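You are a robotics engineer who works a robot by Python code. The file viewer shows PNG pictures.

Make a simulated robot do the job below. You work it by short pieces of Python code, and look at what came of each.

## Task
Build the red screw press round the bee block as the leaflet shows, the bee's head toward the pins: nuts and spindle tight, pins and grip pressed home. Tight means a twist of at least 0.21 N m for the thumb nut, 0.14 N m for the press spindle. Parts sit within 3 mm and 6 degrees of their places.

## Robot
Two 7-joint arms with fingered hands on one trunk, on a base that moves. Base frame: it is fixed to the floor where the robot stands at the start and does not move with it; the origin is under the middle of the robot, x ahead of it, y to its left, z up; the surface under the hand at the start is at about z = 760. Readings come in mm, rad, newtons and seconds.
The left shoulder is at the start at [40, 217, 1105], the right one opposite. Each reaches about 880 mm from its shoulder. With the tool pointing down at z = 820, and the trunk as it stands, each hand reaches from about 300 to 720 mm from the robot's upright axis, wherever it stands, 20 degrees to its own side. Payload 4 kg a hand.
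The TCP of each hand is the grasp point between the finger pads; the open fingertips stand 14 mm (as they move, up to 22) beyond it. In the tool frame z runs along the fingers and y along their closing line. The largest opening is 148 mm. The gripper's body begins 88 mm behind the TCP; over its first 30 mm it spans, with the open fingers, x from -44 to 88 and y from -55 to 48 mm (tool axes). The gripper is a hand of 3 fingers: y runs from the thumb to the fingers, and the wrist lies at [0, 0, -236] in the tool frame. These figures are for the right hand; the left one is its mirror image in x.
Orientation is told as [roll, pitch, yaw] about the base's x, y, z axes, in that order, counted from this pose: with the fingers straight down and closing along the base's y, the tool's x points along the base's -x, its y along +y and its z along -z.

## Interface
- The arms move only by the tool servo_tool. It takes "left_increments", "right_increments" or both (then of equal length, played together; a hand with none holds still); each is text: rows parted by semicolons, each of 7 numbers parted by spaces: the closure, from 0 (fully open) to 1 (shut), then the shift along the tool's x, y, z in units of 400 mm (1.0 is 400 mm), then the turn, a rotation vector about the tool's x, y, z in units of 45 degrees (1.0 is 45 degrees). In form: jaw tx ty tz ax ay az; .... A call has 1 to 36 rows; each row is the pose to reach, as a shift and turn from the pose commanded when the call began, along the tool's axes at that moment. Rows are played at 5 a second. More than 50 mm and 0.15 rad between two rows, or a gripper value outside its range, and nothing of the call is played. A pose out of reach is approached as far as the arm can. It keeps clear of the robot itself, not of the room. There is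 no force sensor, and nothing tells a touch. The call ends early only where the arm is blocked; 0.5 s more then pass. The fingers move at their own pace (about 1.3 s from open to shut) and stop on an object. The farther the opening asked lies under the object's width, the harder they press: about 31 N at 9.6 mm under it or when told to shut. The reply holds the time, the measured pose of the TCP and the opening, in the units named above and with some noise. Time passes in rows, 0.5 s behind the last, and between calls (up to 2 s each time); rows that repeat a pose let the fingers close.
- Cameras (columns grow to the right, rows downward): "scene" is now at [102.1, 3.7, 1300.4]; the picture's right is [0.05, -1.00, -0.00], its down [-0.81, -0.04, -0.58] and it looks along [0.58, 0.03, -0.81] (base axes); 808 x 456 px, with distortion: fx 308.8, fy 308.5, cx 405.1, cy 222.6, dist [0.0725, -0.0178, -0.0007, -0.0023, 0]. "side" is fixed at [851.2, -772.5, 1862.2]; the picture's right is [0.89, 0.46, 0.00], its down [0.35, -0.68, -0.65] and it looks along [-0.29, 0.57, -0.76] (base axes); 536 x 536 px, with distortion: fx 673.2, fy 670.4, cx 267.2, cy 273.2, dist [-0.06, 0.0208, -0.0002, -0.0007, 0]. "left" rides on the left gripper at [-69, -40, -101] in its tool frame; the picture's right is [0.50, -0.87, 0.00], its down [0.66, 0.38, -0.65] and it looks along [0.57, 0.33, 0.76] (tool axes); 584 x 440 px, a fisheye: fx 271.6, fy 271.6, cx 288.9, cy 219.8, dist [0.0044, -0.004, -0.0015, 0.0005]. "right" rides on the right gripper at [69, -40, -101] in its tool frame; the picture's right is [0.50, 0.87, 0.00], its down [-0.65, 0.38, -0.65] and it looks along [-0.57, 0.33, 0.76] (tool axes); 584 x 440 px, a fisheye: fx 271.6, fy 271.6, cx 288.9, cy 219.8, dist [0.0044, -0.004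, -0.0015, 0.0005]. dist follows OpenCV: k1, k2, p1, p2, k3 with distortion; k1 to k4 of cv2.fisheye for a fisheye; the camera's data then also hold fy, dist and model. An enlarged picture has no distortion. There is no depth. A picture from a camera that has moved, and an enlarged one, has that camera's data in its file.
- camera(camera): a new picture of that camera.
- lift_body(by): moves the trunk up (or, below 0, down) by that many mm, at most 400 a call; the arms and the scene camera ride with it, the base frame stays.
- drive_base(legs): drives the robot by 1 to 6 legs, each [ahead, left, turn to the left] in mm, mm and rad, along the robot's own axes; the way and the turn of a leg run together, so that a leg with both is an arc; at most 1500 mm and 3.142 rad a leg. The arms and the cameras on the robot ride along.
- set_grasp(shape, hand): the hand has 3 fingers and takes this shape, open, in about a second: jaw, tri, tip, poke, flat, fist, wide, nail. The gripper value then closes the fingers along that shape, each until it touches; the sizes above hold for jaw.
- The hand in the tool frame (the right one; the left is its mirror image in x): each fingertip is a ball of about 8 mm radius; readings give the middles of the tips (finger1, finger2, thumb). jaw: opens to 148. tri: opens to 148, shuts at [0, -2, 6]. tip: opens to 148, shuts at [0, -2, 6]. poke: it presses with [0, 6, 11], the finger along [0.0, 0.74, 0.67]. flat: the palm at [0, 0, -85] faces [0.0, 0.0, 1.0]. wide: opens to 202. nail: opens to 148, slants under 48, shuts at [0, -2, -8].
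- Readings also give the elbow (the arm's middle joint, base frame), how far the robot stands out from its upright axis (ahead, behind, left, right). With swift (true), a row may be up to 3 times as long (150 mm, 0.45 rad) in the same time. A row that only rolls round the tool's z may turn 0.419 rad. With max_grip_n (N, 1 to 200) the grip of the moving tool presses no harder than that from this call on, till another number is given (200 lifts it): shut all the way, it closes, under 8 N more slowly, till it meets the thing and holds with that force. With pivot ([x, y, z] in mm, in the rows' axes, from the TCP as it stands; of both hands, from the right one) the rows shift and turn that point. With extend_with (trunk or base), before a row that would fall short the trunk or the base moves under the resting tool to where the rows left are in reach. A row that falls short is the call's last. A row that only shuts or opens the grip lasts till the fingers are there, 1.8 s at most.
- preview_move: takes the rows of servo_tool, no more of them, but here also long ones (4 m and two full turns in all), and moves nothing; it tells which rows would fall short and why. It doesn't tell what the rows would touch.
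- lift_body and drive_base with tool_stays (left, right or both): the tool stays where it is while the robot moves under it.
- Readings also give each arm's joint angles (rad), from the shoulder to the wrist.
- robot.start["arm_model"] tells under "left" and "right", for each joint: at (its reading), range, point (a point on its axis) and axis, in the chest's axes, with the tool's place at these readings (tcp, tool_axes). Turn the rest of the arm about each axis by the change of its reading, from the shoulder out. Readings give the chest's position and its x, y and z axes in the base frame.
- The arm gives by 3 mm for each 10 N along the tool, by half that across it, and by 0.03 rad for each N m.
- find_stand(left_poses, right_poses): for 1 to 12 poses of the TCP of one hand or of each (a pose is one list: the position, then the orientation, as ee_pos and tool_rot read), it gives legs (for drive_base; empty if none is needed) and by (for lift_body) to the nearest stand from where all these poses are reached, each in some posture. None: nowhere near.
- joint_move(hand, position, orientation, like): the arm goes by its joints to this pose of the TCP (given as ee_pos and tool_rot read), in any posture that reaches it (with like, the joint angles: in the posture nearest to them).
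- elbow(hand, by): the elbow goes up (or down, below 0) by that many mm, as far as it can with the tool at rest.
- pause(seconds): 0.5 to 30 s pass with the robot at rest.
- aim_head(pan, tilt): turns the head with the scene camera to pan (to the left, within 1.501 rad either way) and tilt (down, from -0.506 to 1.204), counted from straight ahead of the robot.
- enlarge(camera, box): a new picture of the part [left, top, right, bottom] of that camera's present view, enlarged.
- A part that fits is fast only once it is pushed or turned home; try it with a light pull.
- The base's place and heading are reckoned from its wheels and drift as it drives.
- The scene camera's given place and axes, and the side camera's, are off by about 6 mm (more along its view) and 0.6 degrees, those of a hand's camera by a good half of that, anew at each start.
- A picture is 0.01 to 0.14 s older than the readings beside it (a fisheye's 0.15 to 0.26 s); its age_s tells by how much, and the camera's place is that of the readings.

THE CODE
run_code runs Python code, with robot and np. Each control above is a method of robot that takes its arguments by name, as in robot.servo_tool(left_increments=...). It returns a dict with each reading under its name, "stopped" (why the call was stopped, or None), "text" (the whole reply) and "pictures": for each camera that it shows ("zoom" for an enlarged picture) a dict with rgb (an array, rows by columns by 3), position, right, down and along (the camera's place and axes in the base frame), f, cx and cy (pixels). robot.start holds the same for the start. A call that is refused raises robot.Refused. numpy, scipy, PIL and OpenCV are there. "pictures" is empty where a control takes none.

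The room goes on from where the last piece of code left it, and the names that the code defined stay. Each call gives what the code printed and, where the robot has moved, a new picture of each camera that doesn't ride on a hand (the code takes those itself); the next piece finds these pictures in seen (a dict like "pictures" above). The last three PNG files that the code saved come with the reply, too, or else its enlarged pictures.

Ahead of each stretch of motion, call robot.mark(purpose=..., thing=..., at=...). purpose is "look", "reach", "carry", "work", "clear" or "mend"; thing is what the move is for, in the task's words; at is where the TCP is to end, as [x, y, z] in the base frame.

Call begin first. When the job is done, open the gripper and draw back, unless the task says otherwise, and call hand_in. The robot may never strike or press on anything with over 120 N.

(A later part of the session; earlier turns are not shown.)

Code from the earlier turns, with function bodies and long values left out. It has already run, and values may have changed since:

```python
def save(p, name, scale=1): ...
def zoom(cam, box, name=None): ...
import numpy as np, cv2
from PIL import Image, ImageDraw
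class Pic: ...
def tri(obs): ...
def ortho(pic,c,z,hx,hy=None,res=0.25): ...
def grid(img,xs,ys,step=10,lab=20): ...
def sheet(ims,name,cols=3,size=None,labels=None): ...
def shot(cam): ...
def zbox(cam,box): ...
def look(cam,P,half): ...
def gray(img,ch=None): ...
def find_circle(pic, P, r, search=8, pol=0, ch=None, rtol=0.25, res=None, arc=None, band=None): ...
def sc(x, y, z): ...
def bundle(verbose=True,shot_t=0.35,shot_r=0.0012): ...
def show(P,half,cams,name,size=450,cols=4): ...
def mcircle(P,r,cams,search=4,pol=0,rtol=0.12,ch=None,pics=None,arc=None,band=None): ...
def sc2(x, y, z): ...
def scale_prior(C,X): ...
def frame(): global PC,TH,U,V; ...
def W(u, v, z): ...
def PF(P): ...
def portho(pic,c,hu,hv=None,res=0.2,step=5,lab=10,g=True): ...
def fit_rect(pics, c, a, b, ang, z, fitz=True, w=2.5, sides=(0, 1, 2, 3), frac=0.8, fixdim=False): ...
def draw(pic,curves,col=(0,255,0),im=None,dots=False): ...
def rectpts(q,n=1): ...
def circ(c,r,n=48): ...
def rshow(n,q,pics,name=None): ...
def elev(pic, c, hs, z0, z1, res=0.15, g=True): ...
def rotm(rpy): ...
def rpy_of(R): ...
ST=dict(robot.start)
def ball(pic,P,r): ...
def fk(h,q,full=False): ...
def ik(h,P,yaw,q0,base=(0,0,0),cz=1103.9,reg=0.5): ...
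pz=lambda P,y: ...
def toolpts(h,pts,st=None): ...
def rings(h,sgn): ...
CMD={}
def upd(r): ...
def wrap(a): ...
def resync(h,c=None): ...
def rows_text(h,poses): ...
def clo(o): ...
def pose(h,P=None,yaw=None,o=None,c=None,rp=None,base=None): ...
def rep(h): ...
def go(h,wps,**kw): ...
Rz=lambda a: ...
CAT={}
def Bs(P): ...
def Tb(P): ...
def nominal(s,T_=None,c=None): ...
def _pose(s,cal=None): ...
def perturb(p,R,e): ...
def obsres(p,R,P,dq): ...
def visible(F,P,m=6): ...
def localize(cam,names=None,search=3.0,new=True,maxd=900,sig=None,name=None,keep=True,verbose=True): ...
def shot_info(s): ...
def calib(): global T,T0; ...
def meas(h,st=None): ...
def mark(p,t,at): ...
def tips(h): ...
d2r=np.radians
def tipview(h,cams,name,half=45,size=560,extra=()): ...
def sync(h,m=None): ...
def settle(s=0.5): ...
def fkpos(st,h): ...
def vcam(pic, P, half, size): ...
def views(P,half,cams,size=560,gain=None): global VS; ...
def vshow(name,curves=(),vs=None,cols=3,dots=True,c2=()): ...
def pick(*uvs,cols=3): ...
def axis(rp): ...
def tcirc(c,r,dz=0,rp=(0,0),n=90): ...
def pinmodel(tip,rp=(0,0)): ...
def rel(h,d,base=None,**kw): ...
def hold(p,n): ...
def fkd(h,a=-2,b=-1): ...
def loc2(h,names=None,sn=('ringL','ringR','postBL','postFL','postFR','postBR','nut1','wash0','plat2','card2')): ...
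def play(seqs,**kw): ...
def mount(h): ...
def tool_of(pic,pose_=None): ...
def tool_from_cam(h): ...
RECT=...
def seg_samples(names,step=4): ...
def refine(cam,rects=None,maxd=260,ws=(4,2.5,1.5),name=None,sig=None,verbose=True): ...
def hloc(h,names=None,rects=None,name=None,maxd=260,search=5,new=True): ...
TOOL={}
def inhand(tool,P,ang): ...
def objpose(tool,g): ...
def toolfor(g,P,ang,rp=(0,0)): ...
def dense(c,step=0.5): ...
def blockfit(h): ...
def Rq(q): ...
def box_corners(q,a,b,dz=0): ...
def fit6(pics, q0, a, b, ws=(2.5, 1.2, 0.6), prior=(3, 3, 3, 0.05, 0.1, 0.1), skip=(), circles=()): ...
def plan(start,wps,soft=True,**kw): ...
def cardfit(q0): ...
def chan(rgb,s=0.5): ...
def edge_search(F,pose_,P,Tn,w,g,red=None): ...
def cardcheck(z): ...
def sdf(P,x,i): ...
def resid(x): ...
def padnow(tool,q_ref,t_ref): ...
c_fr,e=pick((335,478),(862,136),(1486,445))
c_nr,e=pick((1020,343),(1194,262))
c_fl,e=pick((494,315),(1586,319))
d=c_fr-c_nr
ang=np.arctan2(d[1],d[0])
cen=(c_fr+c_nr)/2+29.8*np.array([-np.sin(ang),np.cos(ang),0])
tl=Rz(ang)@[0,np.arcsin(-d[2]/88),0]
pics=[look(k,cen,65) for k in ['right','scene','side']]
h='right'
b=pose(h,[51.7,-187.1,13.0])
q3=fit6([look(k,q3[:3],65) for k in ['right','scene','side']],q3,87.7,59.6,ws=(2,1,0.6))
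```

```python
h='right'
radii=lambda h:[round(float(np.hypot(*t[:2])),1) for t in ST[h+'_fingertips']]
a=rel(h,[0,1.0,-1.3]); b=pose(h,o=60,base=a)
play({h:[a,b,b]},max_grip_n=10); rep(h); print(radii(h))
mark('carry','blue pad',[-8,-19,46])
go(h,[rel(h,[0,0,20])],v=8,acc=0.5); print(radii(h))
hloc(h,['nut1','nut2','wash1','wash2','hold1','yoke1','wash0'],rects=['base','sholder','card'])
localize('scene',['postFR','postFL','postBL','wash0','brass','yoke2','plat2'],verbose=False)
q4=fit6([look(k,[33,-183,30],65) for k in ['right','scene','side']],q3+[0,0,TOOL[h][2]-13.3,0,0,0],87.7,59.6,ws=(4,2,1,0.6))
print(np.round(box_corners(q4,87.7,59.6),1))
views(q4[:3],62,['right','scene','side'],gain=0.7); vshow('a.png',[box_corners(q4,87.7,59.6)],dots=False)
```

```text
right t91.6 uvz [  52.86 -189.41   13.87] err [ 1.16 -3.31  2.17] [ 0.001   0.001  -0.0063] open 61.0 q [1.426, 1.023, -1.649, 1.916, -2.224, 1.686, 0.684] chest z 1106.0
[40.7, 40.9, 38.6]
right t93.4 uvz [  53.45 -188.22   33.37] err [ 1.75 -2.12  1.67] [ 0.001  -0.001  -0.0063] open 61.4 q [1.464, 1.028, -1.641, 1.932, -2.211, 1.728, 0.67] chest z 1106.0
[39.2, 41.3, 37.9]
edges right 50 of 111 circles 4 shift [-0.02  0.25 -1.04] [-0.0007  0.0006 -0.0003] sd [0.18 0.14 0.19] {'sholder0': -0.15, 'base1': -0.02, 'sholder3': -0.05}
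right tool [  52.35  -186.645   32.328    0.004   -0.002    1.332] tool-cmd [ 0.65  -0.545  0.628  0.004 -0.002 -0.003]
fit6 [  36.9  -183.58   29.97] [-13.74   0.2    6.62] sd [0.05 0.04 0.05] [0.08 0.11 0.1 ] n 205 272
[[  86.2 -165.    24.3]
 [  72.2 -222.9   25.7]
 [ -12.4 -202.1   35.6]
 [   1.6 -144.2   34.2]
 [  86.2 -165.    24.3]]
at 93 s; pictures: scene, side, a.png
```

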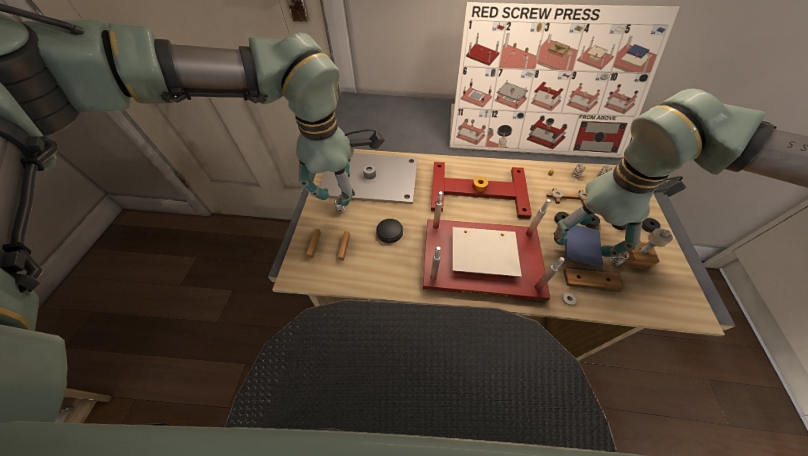

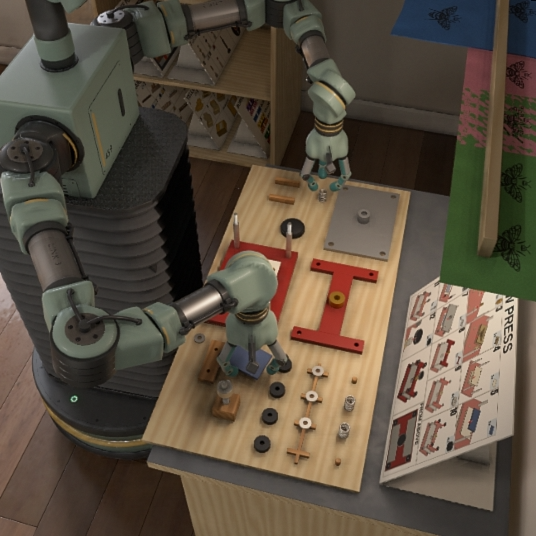

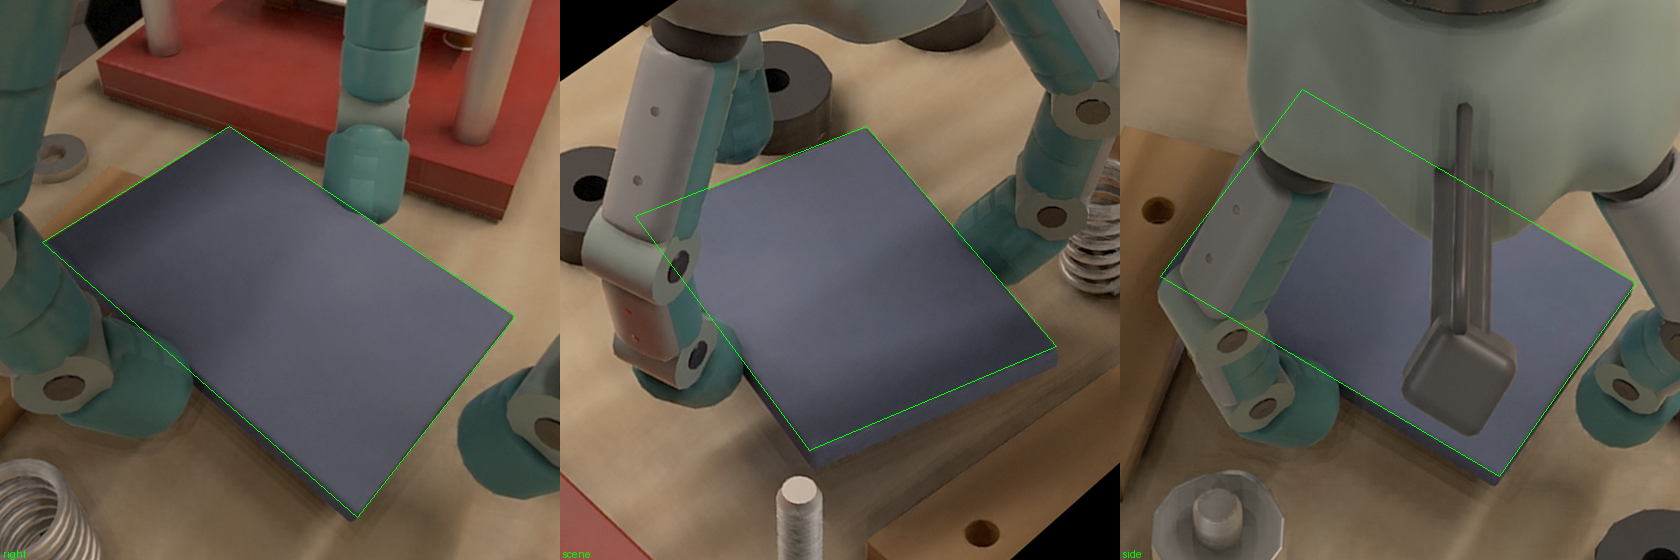

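```python
h='right'; sync(h,TOOL[h]); t_ref=TOOL[h].copy(); q_ref=q4.copy()
y0=CMD[h][5]; y=y0+(d2r(-90)-q4[3]); d=Rz(y-y0)@(t_ref[:3]-q4[:3]); P=np.array([-8+d[0],d[1],56.]); print(P,np.degrees(y))
mark('carry','blue pad',[P[0],P[1],47])
go(h,[pose(h,[45,-184,156],y0-0.3),pose(h,[-2,-110,158],y0-0.8),pose(h,[P[0],P[1]-3,156],y+0.05),pose(h,[P[0],P[1],110],y),pose(h,P,y)],v=34,rnd=30)
print(radii(h))
hloc(h,name='b.png',rects=['base','card','holder'])
localize('scene',['postFR','postFL','postBL','wash0','nut1','hold1','plat2'],verbose=False)
qe=padnow(TOOL[h],q_ref,t_ref); print('expected',qe[:3],np.degrees(qe[3:]))
q5=fit6([look(k,qe[:3],65) for k in ['right','side','scene']],qe,87.7,59.6,ws=(4,2,1,0.6))
print(np.round(box_corners(q5,87.7,59.6),1))
views(q5[:3],70,['right','scene','side'],gain=0.7); vshow('a.png',[box_corners(q5,87.7,59.6)],dots=False)
```

```text
[ -7.3086 -15.739   56.    ] 0.241059000046232
right t98.3 uvz [ -5.85 -19.13  53.97] err [ 1.46 -3.4  -2.03] [ 0.002   0.005  -0.0023] open 60.7 q [1.356, 0.656, -1.438, 2.166, -2.4, 2.047, 2.419] chest z 1102.1
[39.2, 40.4, 37.9]
edges right 124 of 298 circles 8 shift [1.06 0.62 0.04] [ 0.0003 -0.001   0.0004] sd [0.06 0.08 0.07] {'holder2': 0.12, 'base2': 0.1, 'holder0': 0.07, 'base0': -0.18, 'card0': -0.15}
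right tool [ -5.968 -17.367  54.027   0.002   0.003   0.002] tool-cmd [ 1.34  -1.628 -1.973  0.002  0.003 -0.002]
expected [-6.6872 -1.6318 51.6555] [-89.9417   6.4777   1.3845]
fit6 [-6.85 -1.89 51.76] [-90.8    5.7    1.68] sd [0.04 0.04 0.06] [0.07 0.09 0.11] n 256 287
[[ 22.3 -45.9  46.5]
 [-37.3 -45.1  48.3]
 [-36.   42.1  57. ]
 [ 23.6  41.4  55.2]
 [ 22.3 -45.9  46.5]]
at 98 s; pictures: scene, side, b.png, a.png
```

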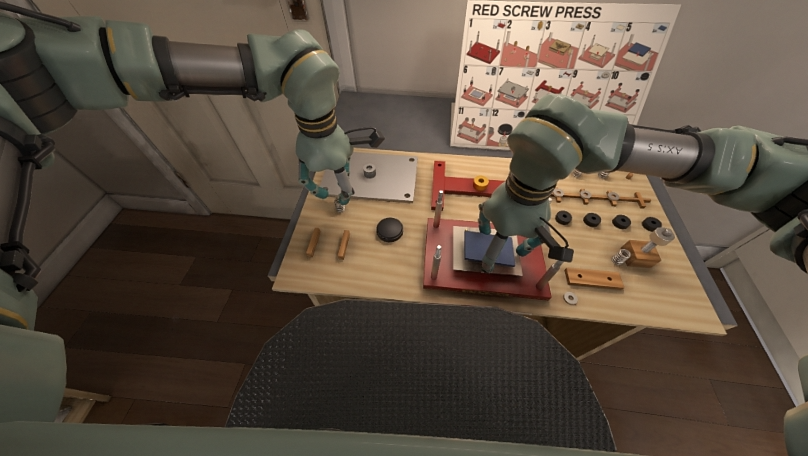

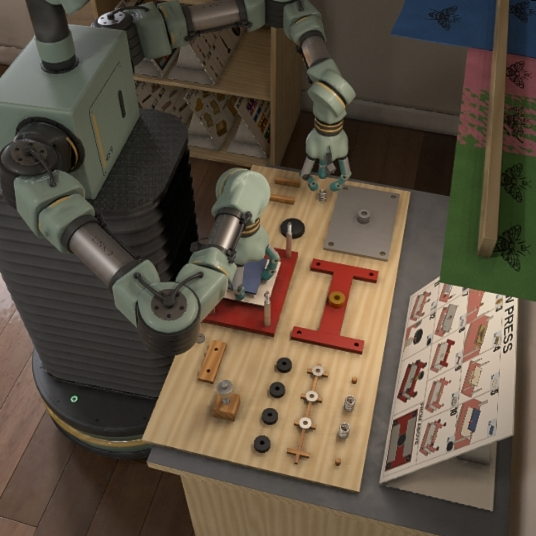

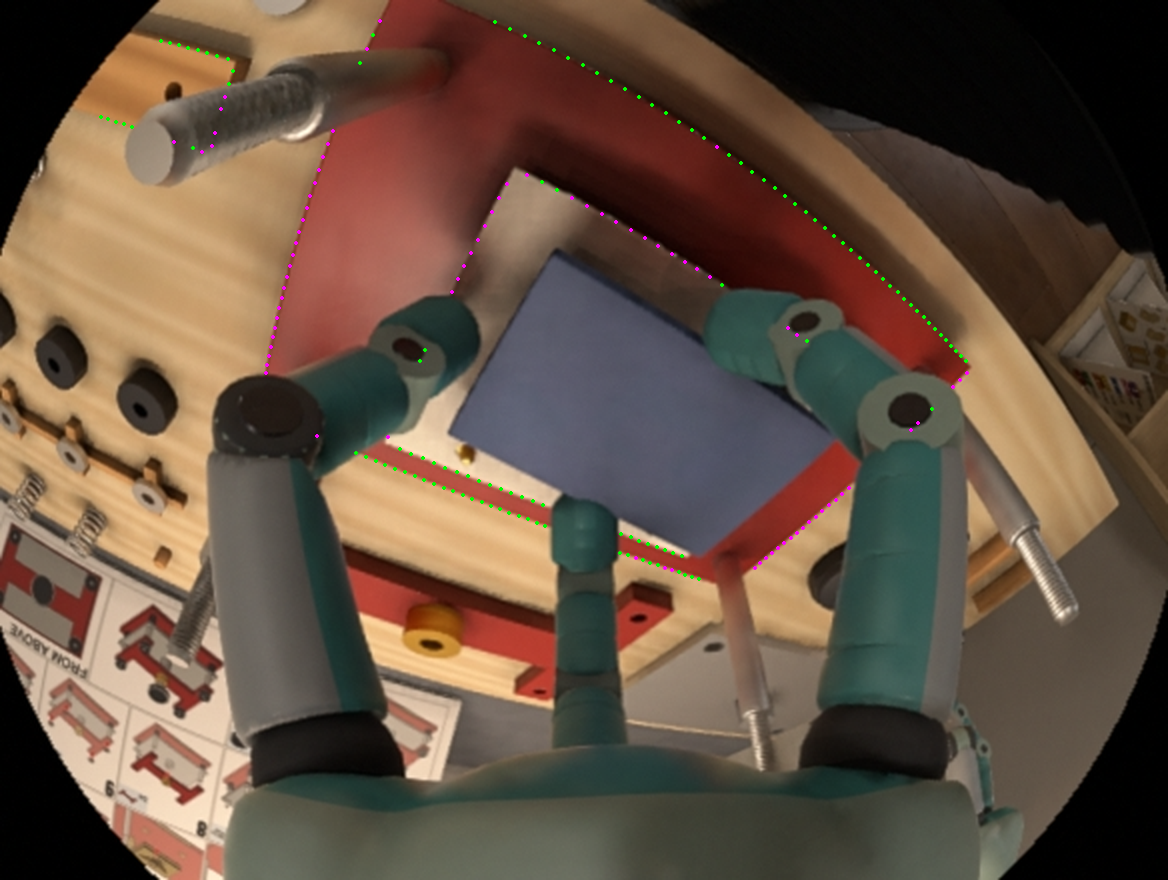

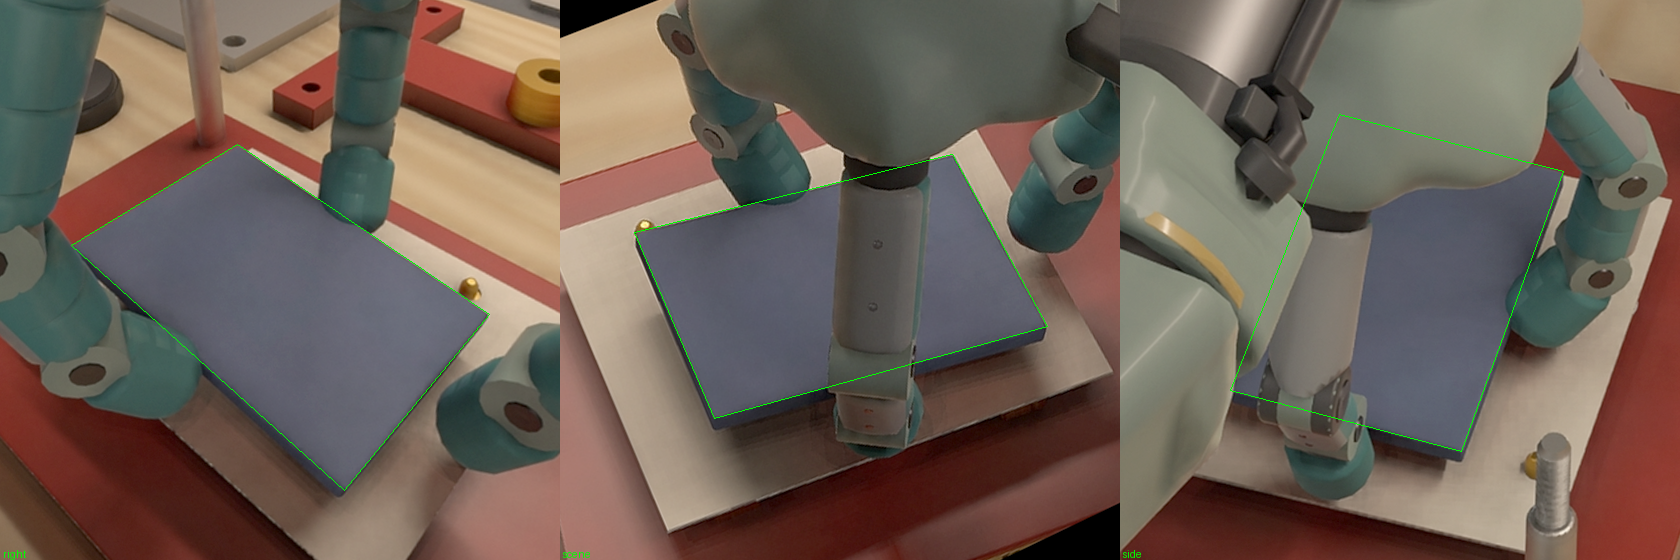

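```python
h='right'
a=rel(h,[-1.3,0.4,-4]); a[5]+=d2r(0.8); b=rel(h,[0,0,-3.2],a); c=rel(h,[0,0,-0.1],b)
play({h:[a,b,c]}); rep(h)
hloc(h,['postFR','nut1','nut2','wash1','brass','yoke1','yoke2','plat2','hold1'],rects=['base','holder'])
qe=q5+np.r_[-1.15,0.4,-7.3,d2r(0.8),0,0]
q5=fit6([look(k,qe[:3],65) for k in ['right','side']],qe,87.7,59.6,ws=(3,2,1,0.6)); print(np.round(box_corners(q5,87.7,59.6,-5.8),1))
ok=abs(q5[0]+8)<1.5 and abs(q5[1]+1.2)<1.5 and 45.5<TOOL[h][2]<48.2
print(ok)
if ok:
    mark('clear','blue pad',[-8,-16,60])
    play({h:[pose(h,o=64),pose(h,o=68),pose(h,o=73),pose(h,o=80)]}); rep(h); print(radii(h))
    hloc(h,['postFR','nut1','nut2','wash1','brass','yoke1','yoke2','plat2','hold1'],rects=['base','holder'])
    localize('scene',['postFR','postFL','postBL','wash0','nut1','hold1','plat2'],verbose=False)
    q5=fit6([look(k,[-8,0,37.6],65) for k in ['right','side','scene']],[-8,0,37.6,d2r(-90),0,0],87.7,59.6,ws=(4,2,1,0.6))
views(q5[:3],70,['right','scene','side'],gain=0.7); vshow('a.png',[box_corners(q5,87.7,59.6)],dots=False)
```

```text
right t99.5 uvz [ -8.29 -17.74  49.27] err [ 0.31 -2.4   0.57] [0.002  0.005  0.0007] open 60.5 q [1.347, 0.653, -1.445, 2.169, -2.407, 2.039, 2.412] chest z 1102.1
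edges right 94 of 195 circles 5 shift [ 1.13  0.51 -0.37] [-0.0002  0.      0.0004] sd [0.06 0.12 0.11] {'base1': 0.25, 'holder2': 0.15, 'base2': 0.05, 'base0': -0.15}
right tool [ -8.085 -16.081  49.      0.003   0.005   0.02 ] tool-cmd [ 0.524 -0.742  0.3    0.003  0.005  0.001]
fit6 [-8.71 -0.01 45.99] [-89.54   5.95   1.52] sd [0.06 0.07 0.1 ] [0.09 0.12 0.18] n 161 181
[[ 21.2 -42.7  34.9]
 [-38.4 -43.3  36.4]
 [-38.9  43.9  45.5]
 [ 20.6  44.5  44. ]
 [ 21.2 -42.7  34.9]]
False
at 100 s; pictures: scene, side, a.png
```

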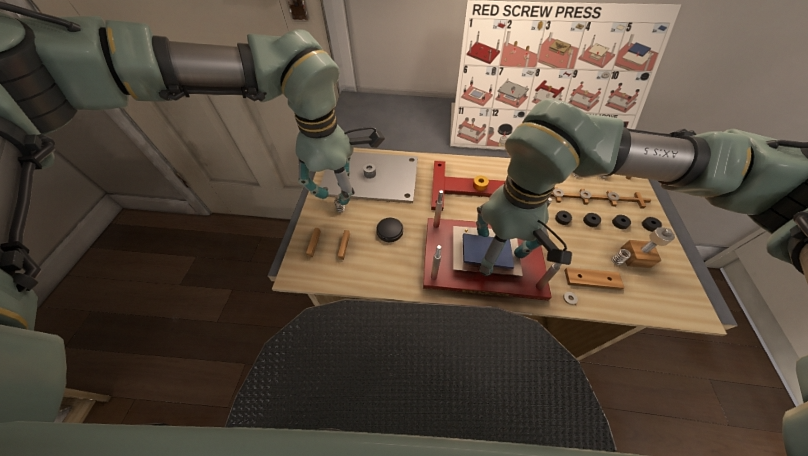

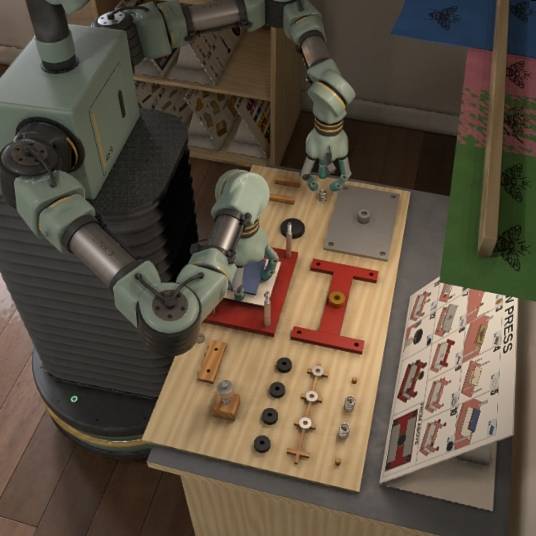

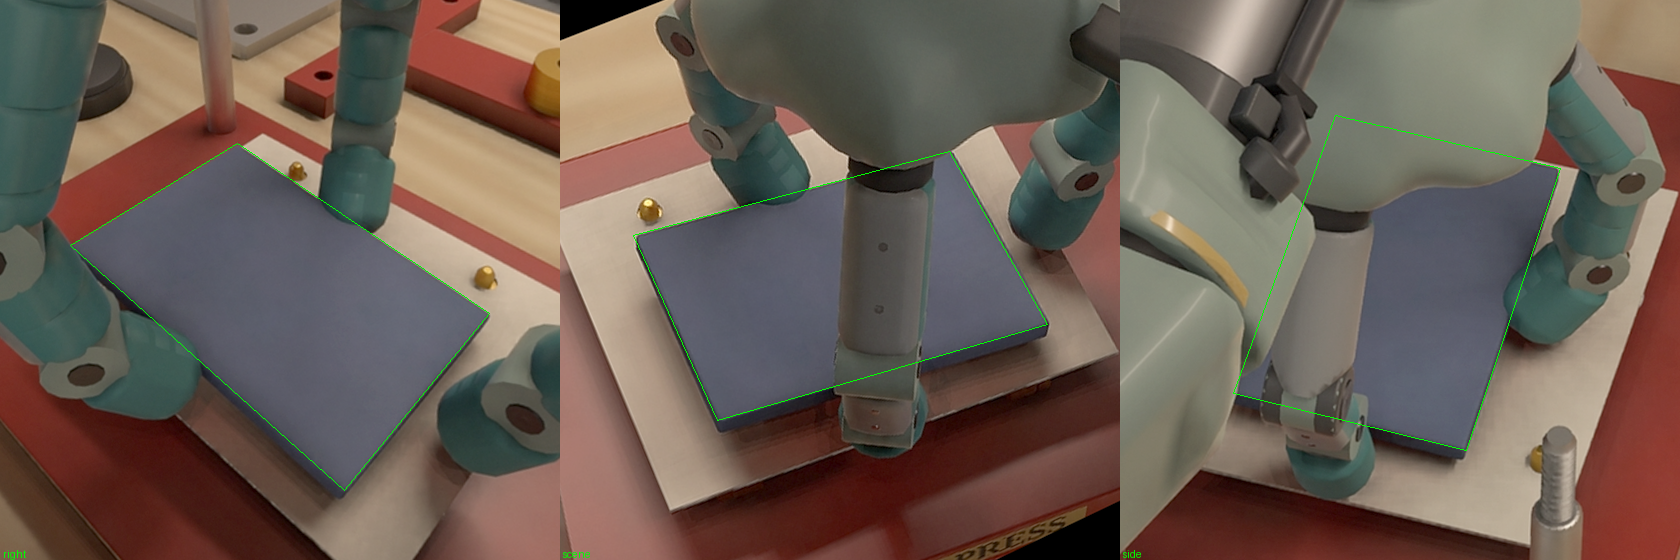

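```python
h='right'
a=rel(h,[0.5,-1.3,-2.2])
mark('clear','blue pad',[-8,-17,47])
play({h:[a,pose(h,o=64,base=a),pose(h,o=68,base=a),pose(h,o=73,base=a),pose(h,o=80,base=a)]}); rep(h); print(radii(h))
hloc(h,['postFR','nut1','nut2','wash1','brass','yoke1','yoke2','plat2','hold1'],rects=['base','holder'])
localize('scene',['postFR','postFL','postBL','wash0','nut1','hold1','plat2'],verbose=False)
q5=fit6([look(k,[-8,0,37.6],65) for k in ['right','side','scene']],[-8,0,37.6,d2r(-90),0,0],87.7,59.6,ws=(4,2,1,0.6))
views(q5[:3],70,['right','scene','side'],gain=0.7); vshow('a.png',[box_corners(q5,87.7,59.6)],dots=False)
```

```text
right t104.1 uvz [ -8.46 -19.34  47.57] err [-0.36 -2.7   1.07] [0.002  0.005  0.0007] open 79.2 q [1.342, 0.66, -1.447, 2.169, -2.409, 2.033, 2.409] chest z 1102.1
[47.1, 47.4, 48.1]
edges right 98 of 195 circles 5 shift [-0.08 -0.01  0.49] [ 0.0012  0.0016 -0.0008] sd [0.06 0.11 0.11] {'holder2': 0.16, 'base2': 0.06, 'holder0': -0.02, 'base0': -0.12}
right tool [ -7.887 -18.171  46.763   0.002   0.004   0.019] tool-cmd [ 0.222 -1.532  0.263  0.002  0.004  0.001]
fit6 [-8.92  2.46 37.64] [-88.1    0.05   0.3 ] sd [0.05 0.04 0.07] [0.07 0.09 0.1 ] n 288 328
at 104 s; pictures: scene, side, a.png
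```

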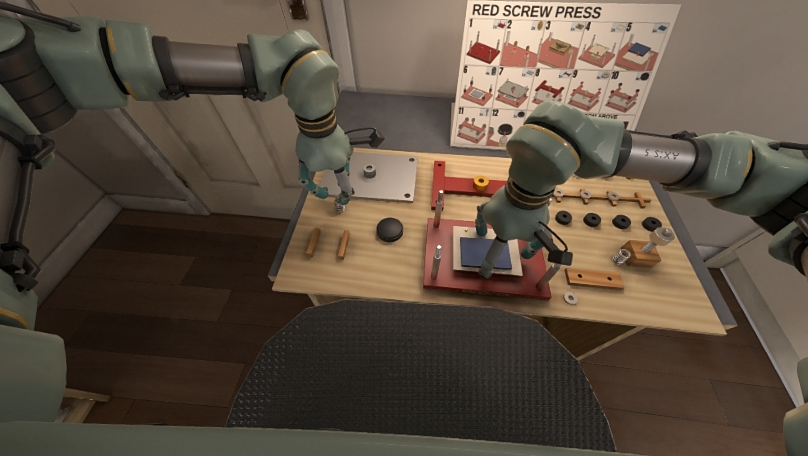

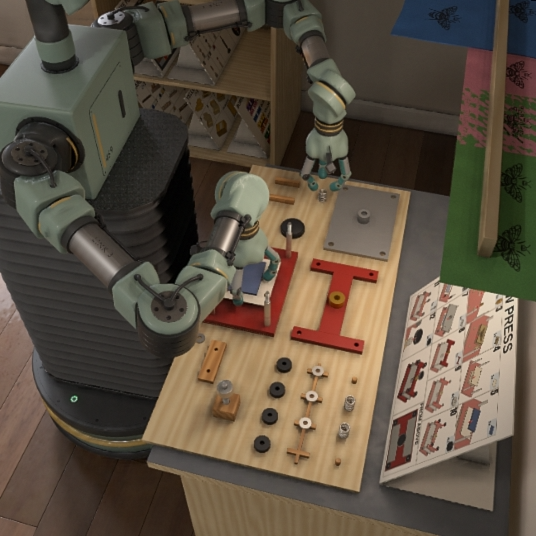

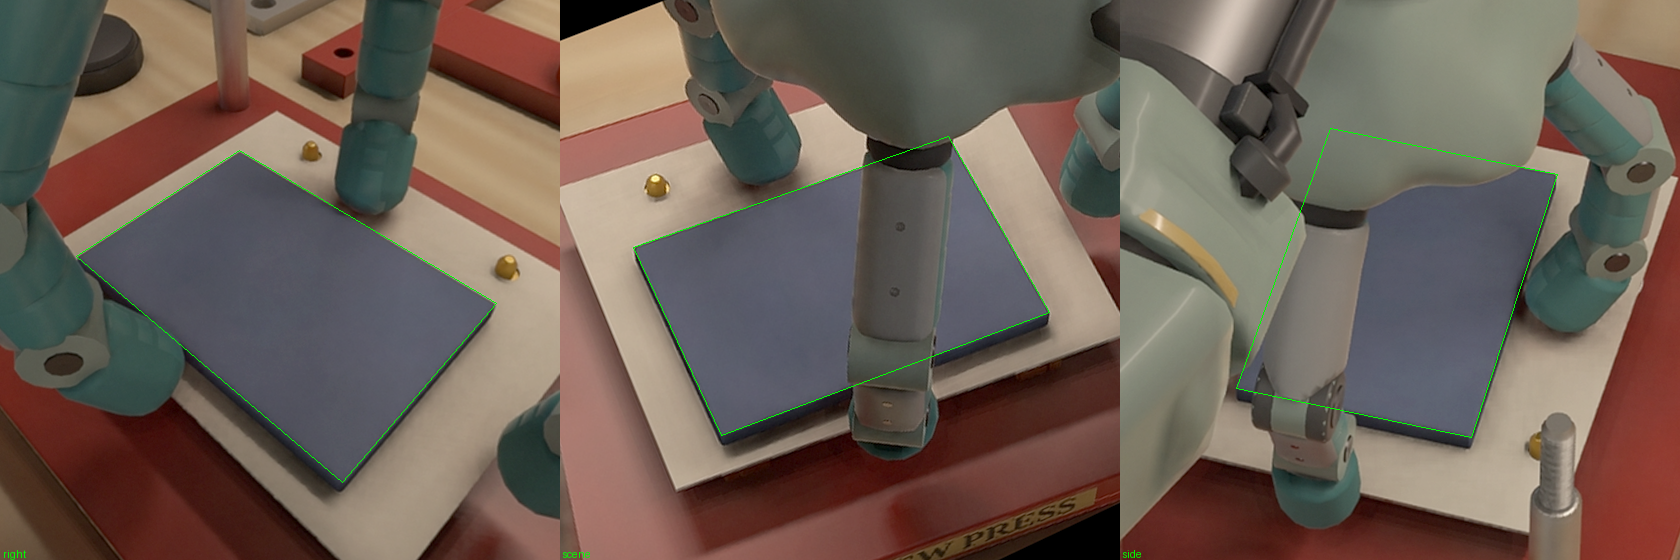

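```python
h='right'
mark('work','blue pad',[-8,-20.7,46.5])
a=rel(h,[0,0,-0.4],o=68); b=pose(h,o=61,base=a)
play({h:[a,b]},max_grip_n=3); print(radii(h))
hloc(h,['postFR','nut1','nut2','wash1','brass','yoke1','yoke2','plat2','hold1'],rects=['base','holder'])
q6=fit6([look(k,[-8,0,37.6],65) for k in ['right','side']],q5,87.7,59.6,ws=(3,2,1,0.6),prior=(4,4,.3,.05,.01,.01))
back=(q5[1]-q6[1])*0.7
dv=-(q6[1]+back); du=-8-q6[0]; dyaw=np.clip(d2r(-90)-q6[3],-0.04,0.04); print(du,dv,np.degrees(dyaw))
c=rel(h,[du+dyaw*18,dv,0]); c[5]+=dyaw
play({h:[(CMD[h]+c)/2,c,pose(h,o=66,base=c),pose(h,o=78,base=c)]}); rep(h); print(radii(h))
hloc(h,['postFR','nut1','nut2','wash1','brass','yoke1','yoke2','plat2','hold1'],rects=['base','holder'])
localize('scene',['postFR','postFL','postBL','wash0','nut1','hold1','plat2'],verbose=False)
q5=fit6([look(k,[-8,0,37.6],65) for k in ['right','side','scene']],[-8,0,37.6,d2r(-90),0,0],87.7,59.6,ws=(4,2,1,0.6))
views(q5[:3],70,['right','scene','side'],gain=0.7); vshow('a.png',[box_corners(q5,87.7,59.6)],dots=False)
```

```text
[40.5, 40.3, 37.9]
edges right 89 of 195 circles 5 shift [0.03 0.04 0.24] [ 0.0006  0.0015 -0.0008] sd [0.06 0.11 0.11] {'holder2': 0.1, 'base2': 0.1, 'holder0': 0.13, 'base0': -0.15}
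right tool [ -8.008 -18.067  46.745   0.003   0.004   0.019] tool-cmd [ 0.1   -1.428  0.645  0.003  0.004  0.001]
fit6 [-9.44 -0.05 37.66] [-87.69   0.77   0.43] sd [0.08 0.08 0.13] [0.12 0.14 0.18] n 129 155
1.4367401217350917 -1.7106158361403876 -2.291831180523293
right t107.3 uvz [ -7.03 -19.78  46.17] err [ 0.37 -1.43  0.07] [-0.001   0.002  -0.0003] open 78.1 q [1.337, 0.66, -1.442, 2.168, -2.421, 2.04, 2.442] chest z 1102.0
[46.4, 46.4, 46.6]
edges right 92 of 198 circles 5 shift [0.88 0.2  0.12] [0.0006 0.0016 0.0001] sd [0.06 0.12 0.11] {'holder2': 0.16, 'base2': 0.1, 'holder0': 0.02, 'base0': -0.18}
right tool [ -6.366 -19.194  46.067   0.      0.001  -0.021] tool-cmd [ 1.026 -0.845 -0.033  0.     0.001  0.001]
fit6 [-6.93  2.75 37.15] [-88.63   0.58   0.16] sd [0.05 0.06 0.09] [0.08 0.12 0.12] n 240 332
at 107 s; pictures: scene, side, a.png
```

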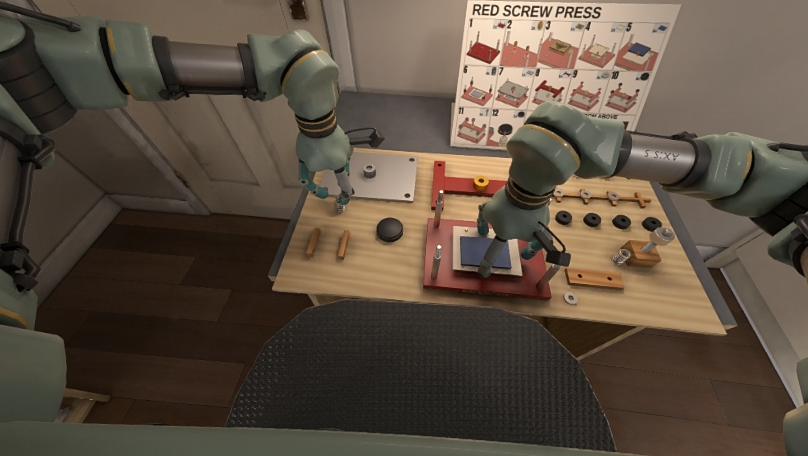

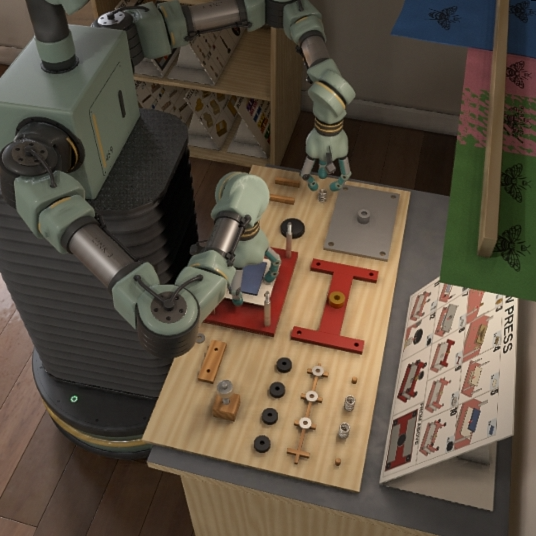

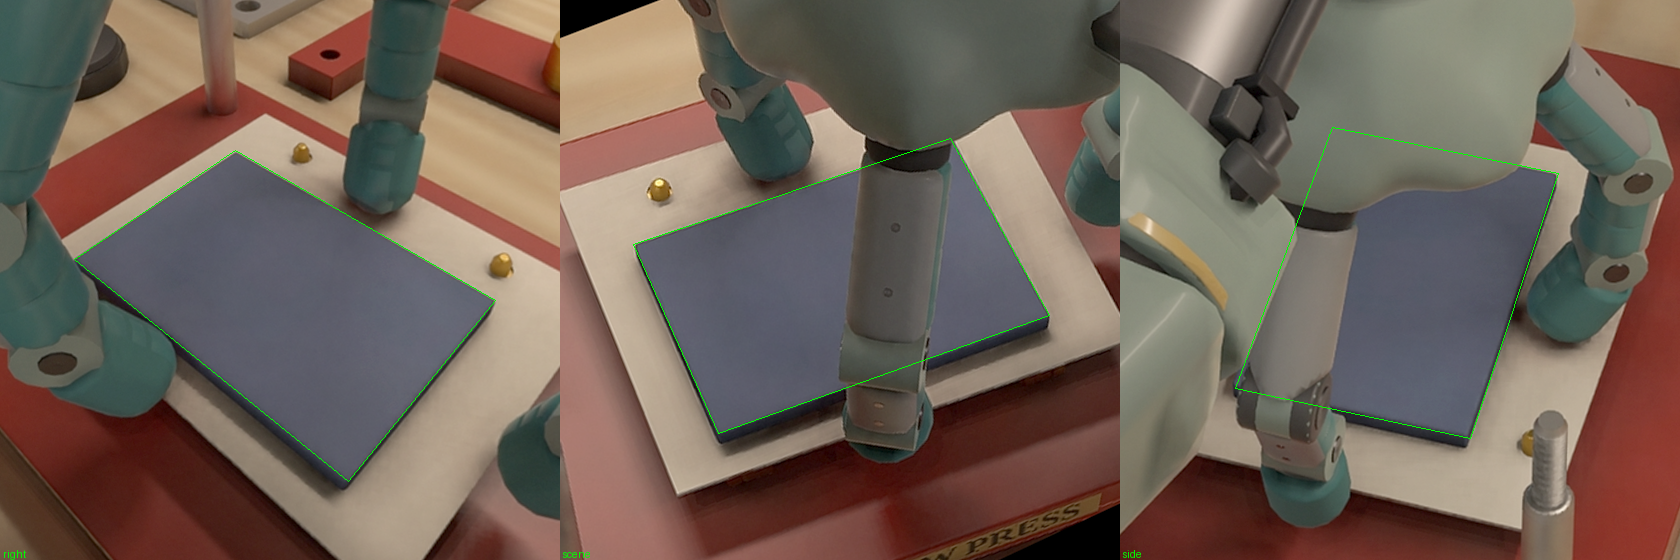

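```python
import glob,os
fs=sorted(glob.glob('/workdir/runs/start0/tk*.py')); print([(os.path.basename(f),os.path.getsize(f)) for f in fs])
import inspect
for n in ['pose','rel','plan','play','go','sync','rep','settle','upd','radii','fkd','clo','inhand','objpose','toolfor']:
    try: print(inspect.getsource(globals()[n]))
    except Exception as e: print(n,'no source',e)
```

```text
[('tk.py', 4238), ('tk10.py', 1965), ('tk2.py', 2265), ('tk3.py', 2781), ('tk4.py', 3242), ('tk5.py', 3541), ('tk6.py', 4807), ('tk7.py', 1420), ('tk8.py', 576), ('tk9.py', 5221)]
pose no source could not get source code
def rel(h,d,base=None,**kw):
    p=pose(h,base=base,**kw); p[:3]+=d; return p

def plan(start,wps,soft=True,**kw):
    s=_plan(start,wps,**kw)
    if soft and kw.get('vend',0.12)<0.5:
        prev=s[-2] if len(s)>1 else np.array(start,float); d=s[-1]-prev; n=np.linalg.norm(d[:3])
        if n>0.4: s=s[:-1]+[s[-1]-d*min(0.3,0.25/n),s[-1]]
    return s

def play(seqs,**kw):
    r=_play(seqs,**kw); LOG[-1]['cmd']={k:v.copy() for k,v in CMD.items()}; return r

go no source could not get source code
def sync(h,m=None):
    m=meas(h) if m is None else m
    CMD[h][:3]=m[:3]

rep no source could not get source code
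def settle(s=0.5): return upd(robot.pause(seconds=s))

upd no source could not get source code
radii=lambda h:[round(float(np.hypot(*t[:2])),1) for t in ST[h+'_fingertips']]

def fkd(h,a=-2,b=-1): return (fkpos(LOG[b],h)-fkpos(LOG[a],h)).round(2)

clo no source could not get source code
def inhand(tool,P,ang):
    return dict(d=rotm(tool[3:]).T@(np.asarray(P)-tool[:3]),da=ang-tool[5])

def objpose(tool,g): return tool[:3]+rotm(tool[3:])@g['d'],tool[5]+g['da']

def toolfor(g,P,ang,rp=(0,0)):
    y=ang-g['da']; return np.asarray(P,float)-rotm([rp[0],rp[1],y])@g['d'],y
at 107 s; pictures: none, as the robot has not moved
```

```python
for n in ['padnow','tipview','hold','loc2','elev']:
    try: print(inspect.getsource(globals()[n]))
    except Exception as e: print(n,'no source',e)
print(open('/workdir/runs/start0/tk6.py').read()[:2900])
print(CMD, q5); print(tips('right').round(1), radii('right'))
print({k:(v['P'].round(1).tolist(),v['r'],v['pol']) for k,v in CAT.items()}); print(RECT)
s=shot('scene'); r_=shot('right'); sd_=shot('side')
Image.fromarray(s.rgb).resize((1616,912),Image.LANCZOS).save('a.png'); Image.fromarray(r_.rgb).resize((1168,880),Image.LANCZOS).save('b.png'); Image.fromarray(sd_.rgb).resize((1072,1072),Image.LANCZOS).save('c.png')
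```

```text
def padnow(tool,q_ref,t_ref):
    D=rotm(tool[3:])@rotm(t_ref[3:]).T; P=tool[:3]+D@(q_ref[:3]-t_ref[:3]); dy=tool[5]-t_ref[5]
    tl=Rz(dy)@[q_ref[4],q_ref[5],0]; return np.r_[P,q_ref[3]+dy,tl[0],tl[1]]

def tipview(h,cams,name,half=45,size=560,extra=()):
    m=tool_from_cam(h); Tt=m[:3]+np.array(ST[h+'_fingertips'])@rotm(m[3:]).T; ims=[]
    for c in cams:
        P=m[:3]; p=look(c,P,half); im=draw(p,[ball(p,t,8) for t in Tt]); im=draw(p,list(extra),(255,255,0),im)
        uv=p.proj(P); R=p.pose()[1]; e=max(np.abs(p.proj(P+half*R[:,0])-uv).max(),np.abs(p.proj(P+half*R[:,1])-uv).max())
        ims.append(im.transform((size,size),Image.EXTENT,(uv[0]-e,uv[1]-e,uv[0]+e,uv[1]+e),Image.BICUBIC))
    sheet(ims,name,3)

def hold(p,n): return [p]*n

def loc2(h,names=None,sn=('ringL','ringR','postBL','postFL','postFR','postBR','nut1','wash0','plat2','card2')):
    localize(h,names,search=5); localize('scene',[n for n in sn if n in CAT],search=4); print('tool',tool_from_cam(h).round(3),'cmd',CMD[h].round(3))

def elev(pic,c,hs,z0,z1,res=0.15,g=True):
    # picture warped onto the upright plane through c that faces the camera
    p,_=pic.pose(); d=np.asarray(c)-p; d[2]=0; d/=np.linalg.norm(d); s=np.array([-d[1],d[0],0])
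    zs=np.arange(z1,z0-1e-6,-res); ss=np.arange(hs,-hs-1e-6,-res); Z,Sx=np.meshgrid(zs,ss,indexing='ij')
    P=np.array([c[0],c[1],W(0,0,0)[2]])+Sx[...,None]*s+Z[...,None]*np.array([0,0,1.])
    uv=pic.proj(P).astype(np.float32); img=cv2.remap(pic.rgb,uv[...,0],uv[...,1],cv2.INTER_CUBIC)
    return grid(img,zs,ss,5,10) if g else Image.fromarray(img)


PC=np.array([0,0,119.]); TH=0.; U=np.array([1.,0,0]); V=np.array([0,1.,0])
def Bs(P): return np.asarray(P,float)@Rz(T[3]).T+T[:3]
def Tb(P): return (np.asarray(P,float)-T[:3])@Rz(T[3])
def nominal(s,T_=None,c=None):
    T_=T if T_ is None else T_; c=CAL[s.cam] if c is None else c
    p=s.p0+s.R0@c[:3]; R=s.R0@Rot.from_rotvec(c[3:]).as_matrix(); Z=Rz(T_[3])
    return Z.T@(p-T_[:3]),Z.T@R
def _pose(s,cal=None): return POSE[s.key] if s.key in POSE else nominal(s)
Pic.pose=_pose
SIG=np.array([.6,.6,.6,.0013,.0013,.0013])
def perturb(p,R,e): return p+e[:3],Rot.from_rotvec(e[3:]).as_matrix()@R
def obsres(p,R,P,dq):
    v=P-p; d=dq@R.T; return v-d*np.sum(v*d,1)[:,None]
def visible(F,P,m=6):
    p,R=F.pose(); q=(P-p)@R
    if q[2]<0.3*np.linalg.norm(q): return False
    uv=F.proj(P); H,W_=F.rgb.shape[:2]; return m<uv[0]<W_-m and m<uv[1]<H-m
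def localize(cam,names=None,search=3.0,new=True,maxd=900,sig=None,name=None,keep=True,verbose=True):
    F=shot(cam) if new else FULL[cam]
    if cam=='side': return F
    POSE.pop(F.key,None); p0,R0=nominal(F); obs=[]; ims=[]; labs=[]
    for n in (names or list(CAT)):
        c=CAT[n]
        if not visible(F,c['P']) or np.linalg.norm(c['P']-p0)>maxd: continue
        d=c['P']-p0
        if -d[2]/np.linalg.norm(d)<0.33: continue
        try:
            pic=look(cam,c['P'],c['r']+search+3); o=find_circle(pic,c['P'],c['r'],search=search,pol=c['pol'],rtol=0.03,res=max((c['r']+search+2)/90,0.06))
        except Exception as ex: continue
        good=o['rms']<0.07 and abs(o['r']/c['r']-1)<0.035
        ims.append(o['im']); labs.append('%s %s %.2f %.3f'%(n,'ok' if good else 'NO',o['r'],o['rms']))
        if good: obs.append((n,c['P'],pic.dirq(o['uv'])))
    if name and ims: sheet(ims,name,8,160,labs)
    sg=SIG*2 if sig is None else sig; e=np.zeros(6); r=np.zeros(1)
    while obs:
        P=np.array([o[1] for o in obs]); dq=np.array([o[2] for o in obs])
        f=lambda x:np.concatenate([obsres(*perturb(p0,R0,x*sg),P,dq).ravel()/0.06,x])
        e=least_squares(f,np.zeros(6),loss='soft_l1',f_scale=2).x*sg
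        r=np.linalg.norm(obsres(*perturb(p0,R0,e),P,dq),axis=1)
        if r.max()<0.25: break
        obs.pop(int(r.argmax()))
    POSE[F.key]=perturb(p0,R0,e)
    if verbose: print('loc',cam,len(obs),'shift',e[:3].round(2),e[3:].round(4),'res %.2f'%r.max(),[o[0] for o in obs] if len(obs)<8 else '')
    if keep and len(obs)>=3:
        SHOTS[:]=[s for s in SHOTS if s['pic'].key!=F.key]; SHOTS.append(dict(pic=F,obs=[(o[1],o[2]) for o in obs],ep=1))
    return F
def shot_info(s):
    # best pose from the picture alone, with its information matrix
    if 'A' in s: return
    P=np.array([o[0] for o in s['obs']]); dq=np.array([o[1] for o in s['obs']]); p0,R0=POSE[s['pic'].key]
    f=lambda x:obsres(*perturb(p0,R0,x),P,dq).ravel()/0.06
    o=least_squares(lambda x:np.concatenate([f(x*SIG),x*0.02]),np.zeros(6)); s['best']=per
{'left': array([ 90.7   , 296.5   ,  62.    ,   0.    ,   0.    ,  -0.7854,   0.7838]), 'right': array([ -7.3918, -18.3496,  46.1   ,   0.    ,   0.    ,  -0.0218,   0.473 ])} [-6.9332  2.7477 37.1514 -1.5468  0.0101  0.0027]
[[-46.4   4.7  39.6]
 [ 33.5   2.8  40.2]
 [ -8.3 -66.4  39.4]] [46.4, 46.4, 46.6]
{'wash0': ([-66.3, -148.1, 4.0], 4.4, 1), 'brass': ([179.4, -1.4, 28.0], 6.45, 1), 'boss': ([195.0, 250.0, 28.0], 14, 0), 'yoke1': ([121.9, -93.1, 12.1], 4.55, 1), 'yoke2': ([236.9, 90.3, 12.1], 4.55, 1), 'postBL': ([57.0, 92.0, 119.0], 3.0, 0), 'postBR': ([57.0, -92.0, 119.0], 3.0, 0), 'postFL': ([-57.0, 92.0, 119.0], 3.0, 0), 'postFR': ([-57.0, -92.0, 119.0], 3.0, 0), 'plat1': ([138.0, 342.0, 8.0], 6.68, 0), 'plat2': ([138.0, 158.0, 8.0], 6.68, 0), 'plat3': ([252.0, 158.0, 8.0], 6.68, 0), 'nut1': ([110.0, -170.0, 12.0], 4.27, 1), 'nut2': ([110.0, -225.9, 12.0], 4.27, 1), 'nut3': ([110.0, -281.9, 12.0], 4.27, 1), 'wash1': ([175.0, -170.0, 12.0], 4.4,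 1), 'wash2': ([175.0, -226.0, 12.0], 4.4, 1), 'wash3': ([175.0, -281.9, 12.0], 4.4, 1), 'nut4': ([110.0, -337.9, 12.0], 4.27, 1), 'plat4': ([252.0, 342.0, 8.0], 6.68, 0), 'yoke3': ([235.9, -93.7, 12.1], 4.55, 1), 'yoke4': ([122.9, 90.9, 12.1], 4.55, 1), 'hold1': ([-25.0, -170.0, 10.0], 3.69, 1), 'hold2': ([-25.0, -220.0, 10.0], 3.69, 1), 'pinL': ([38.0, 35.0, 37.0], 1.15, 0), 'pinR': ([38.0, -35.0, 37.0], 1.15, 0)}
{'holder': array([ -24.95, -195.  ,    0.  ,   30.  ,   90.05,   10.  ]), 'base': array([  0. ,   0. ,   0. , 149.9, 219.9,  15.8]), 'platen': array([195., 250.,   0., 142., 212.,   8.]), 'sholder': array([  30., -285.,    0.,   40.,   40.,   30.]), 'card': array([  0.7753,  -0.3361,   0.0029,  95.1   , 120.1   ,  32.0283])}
at 107 s; pictures: a.png, b.png, c.png
```

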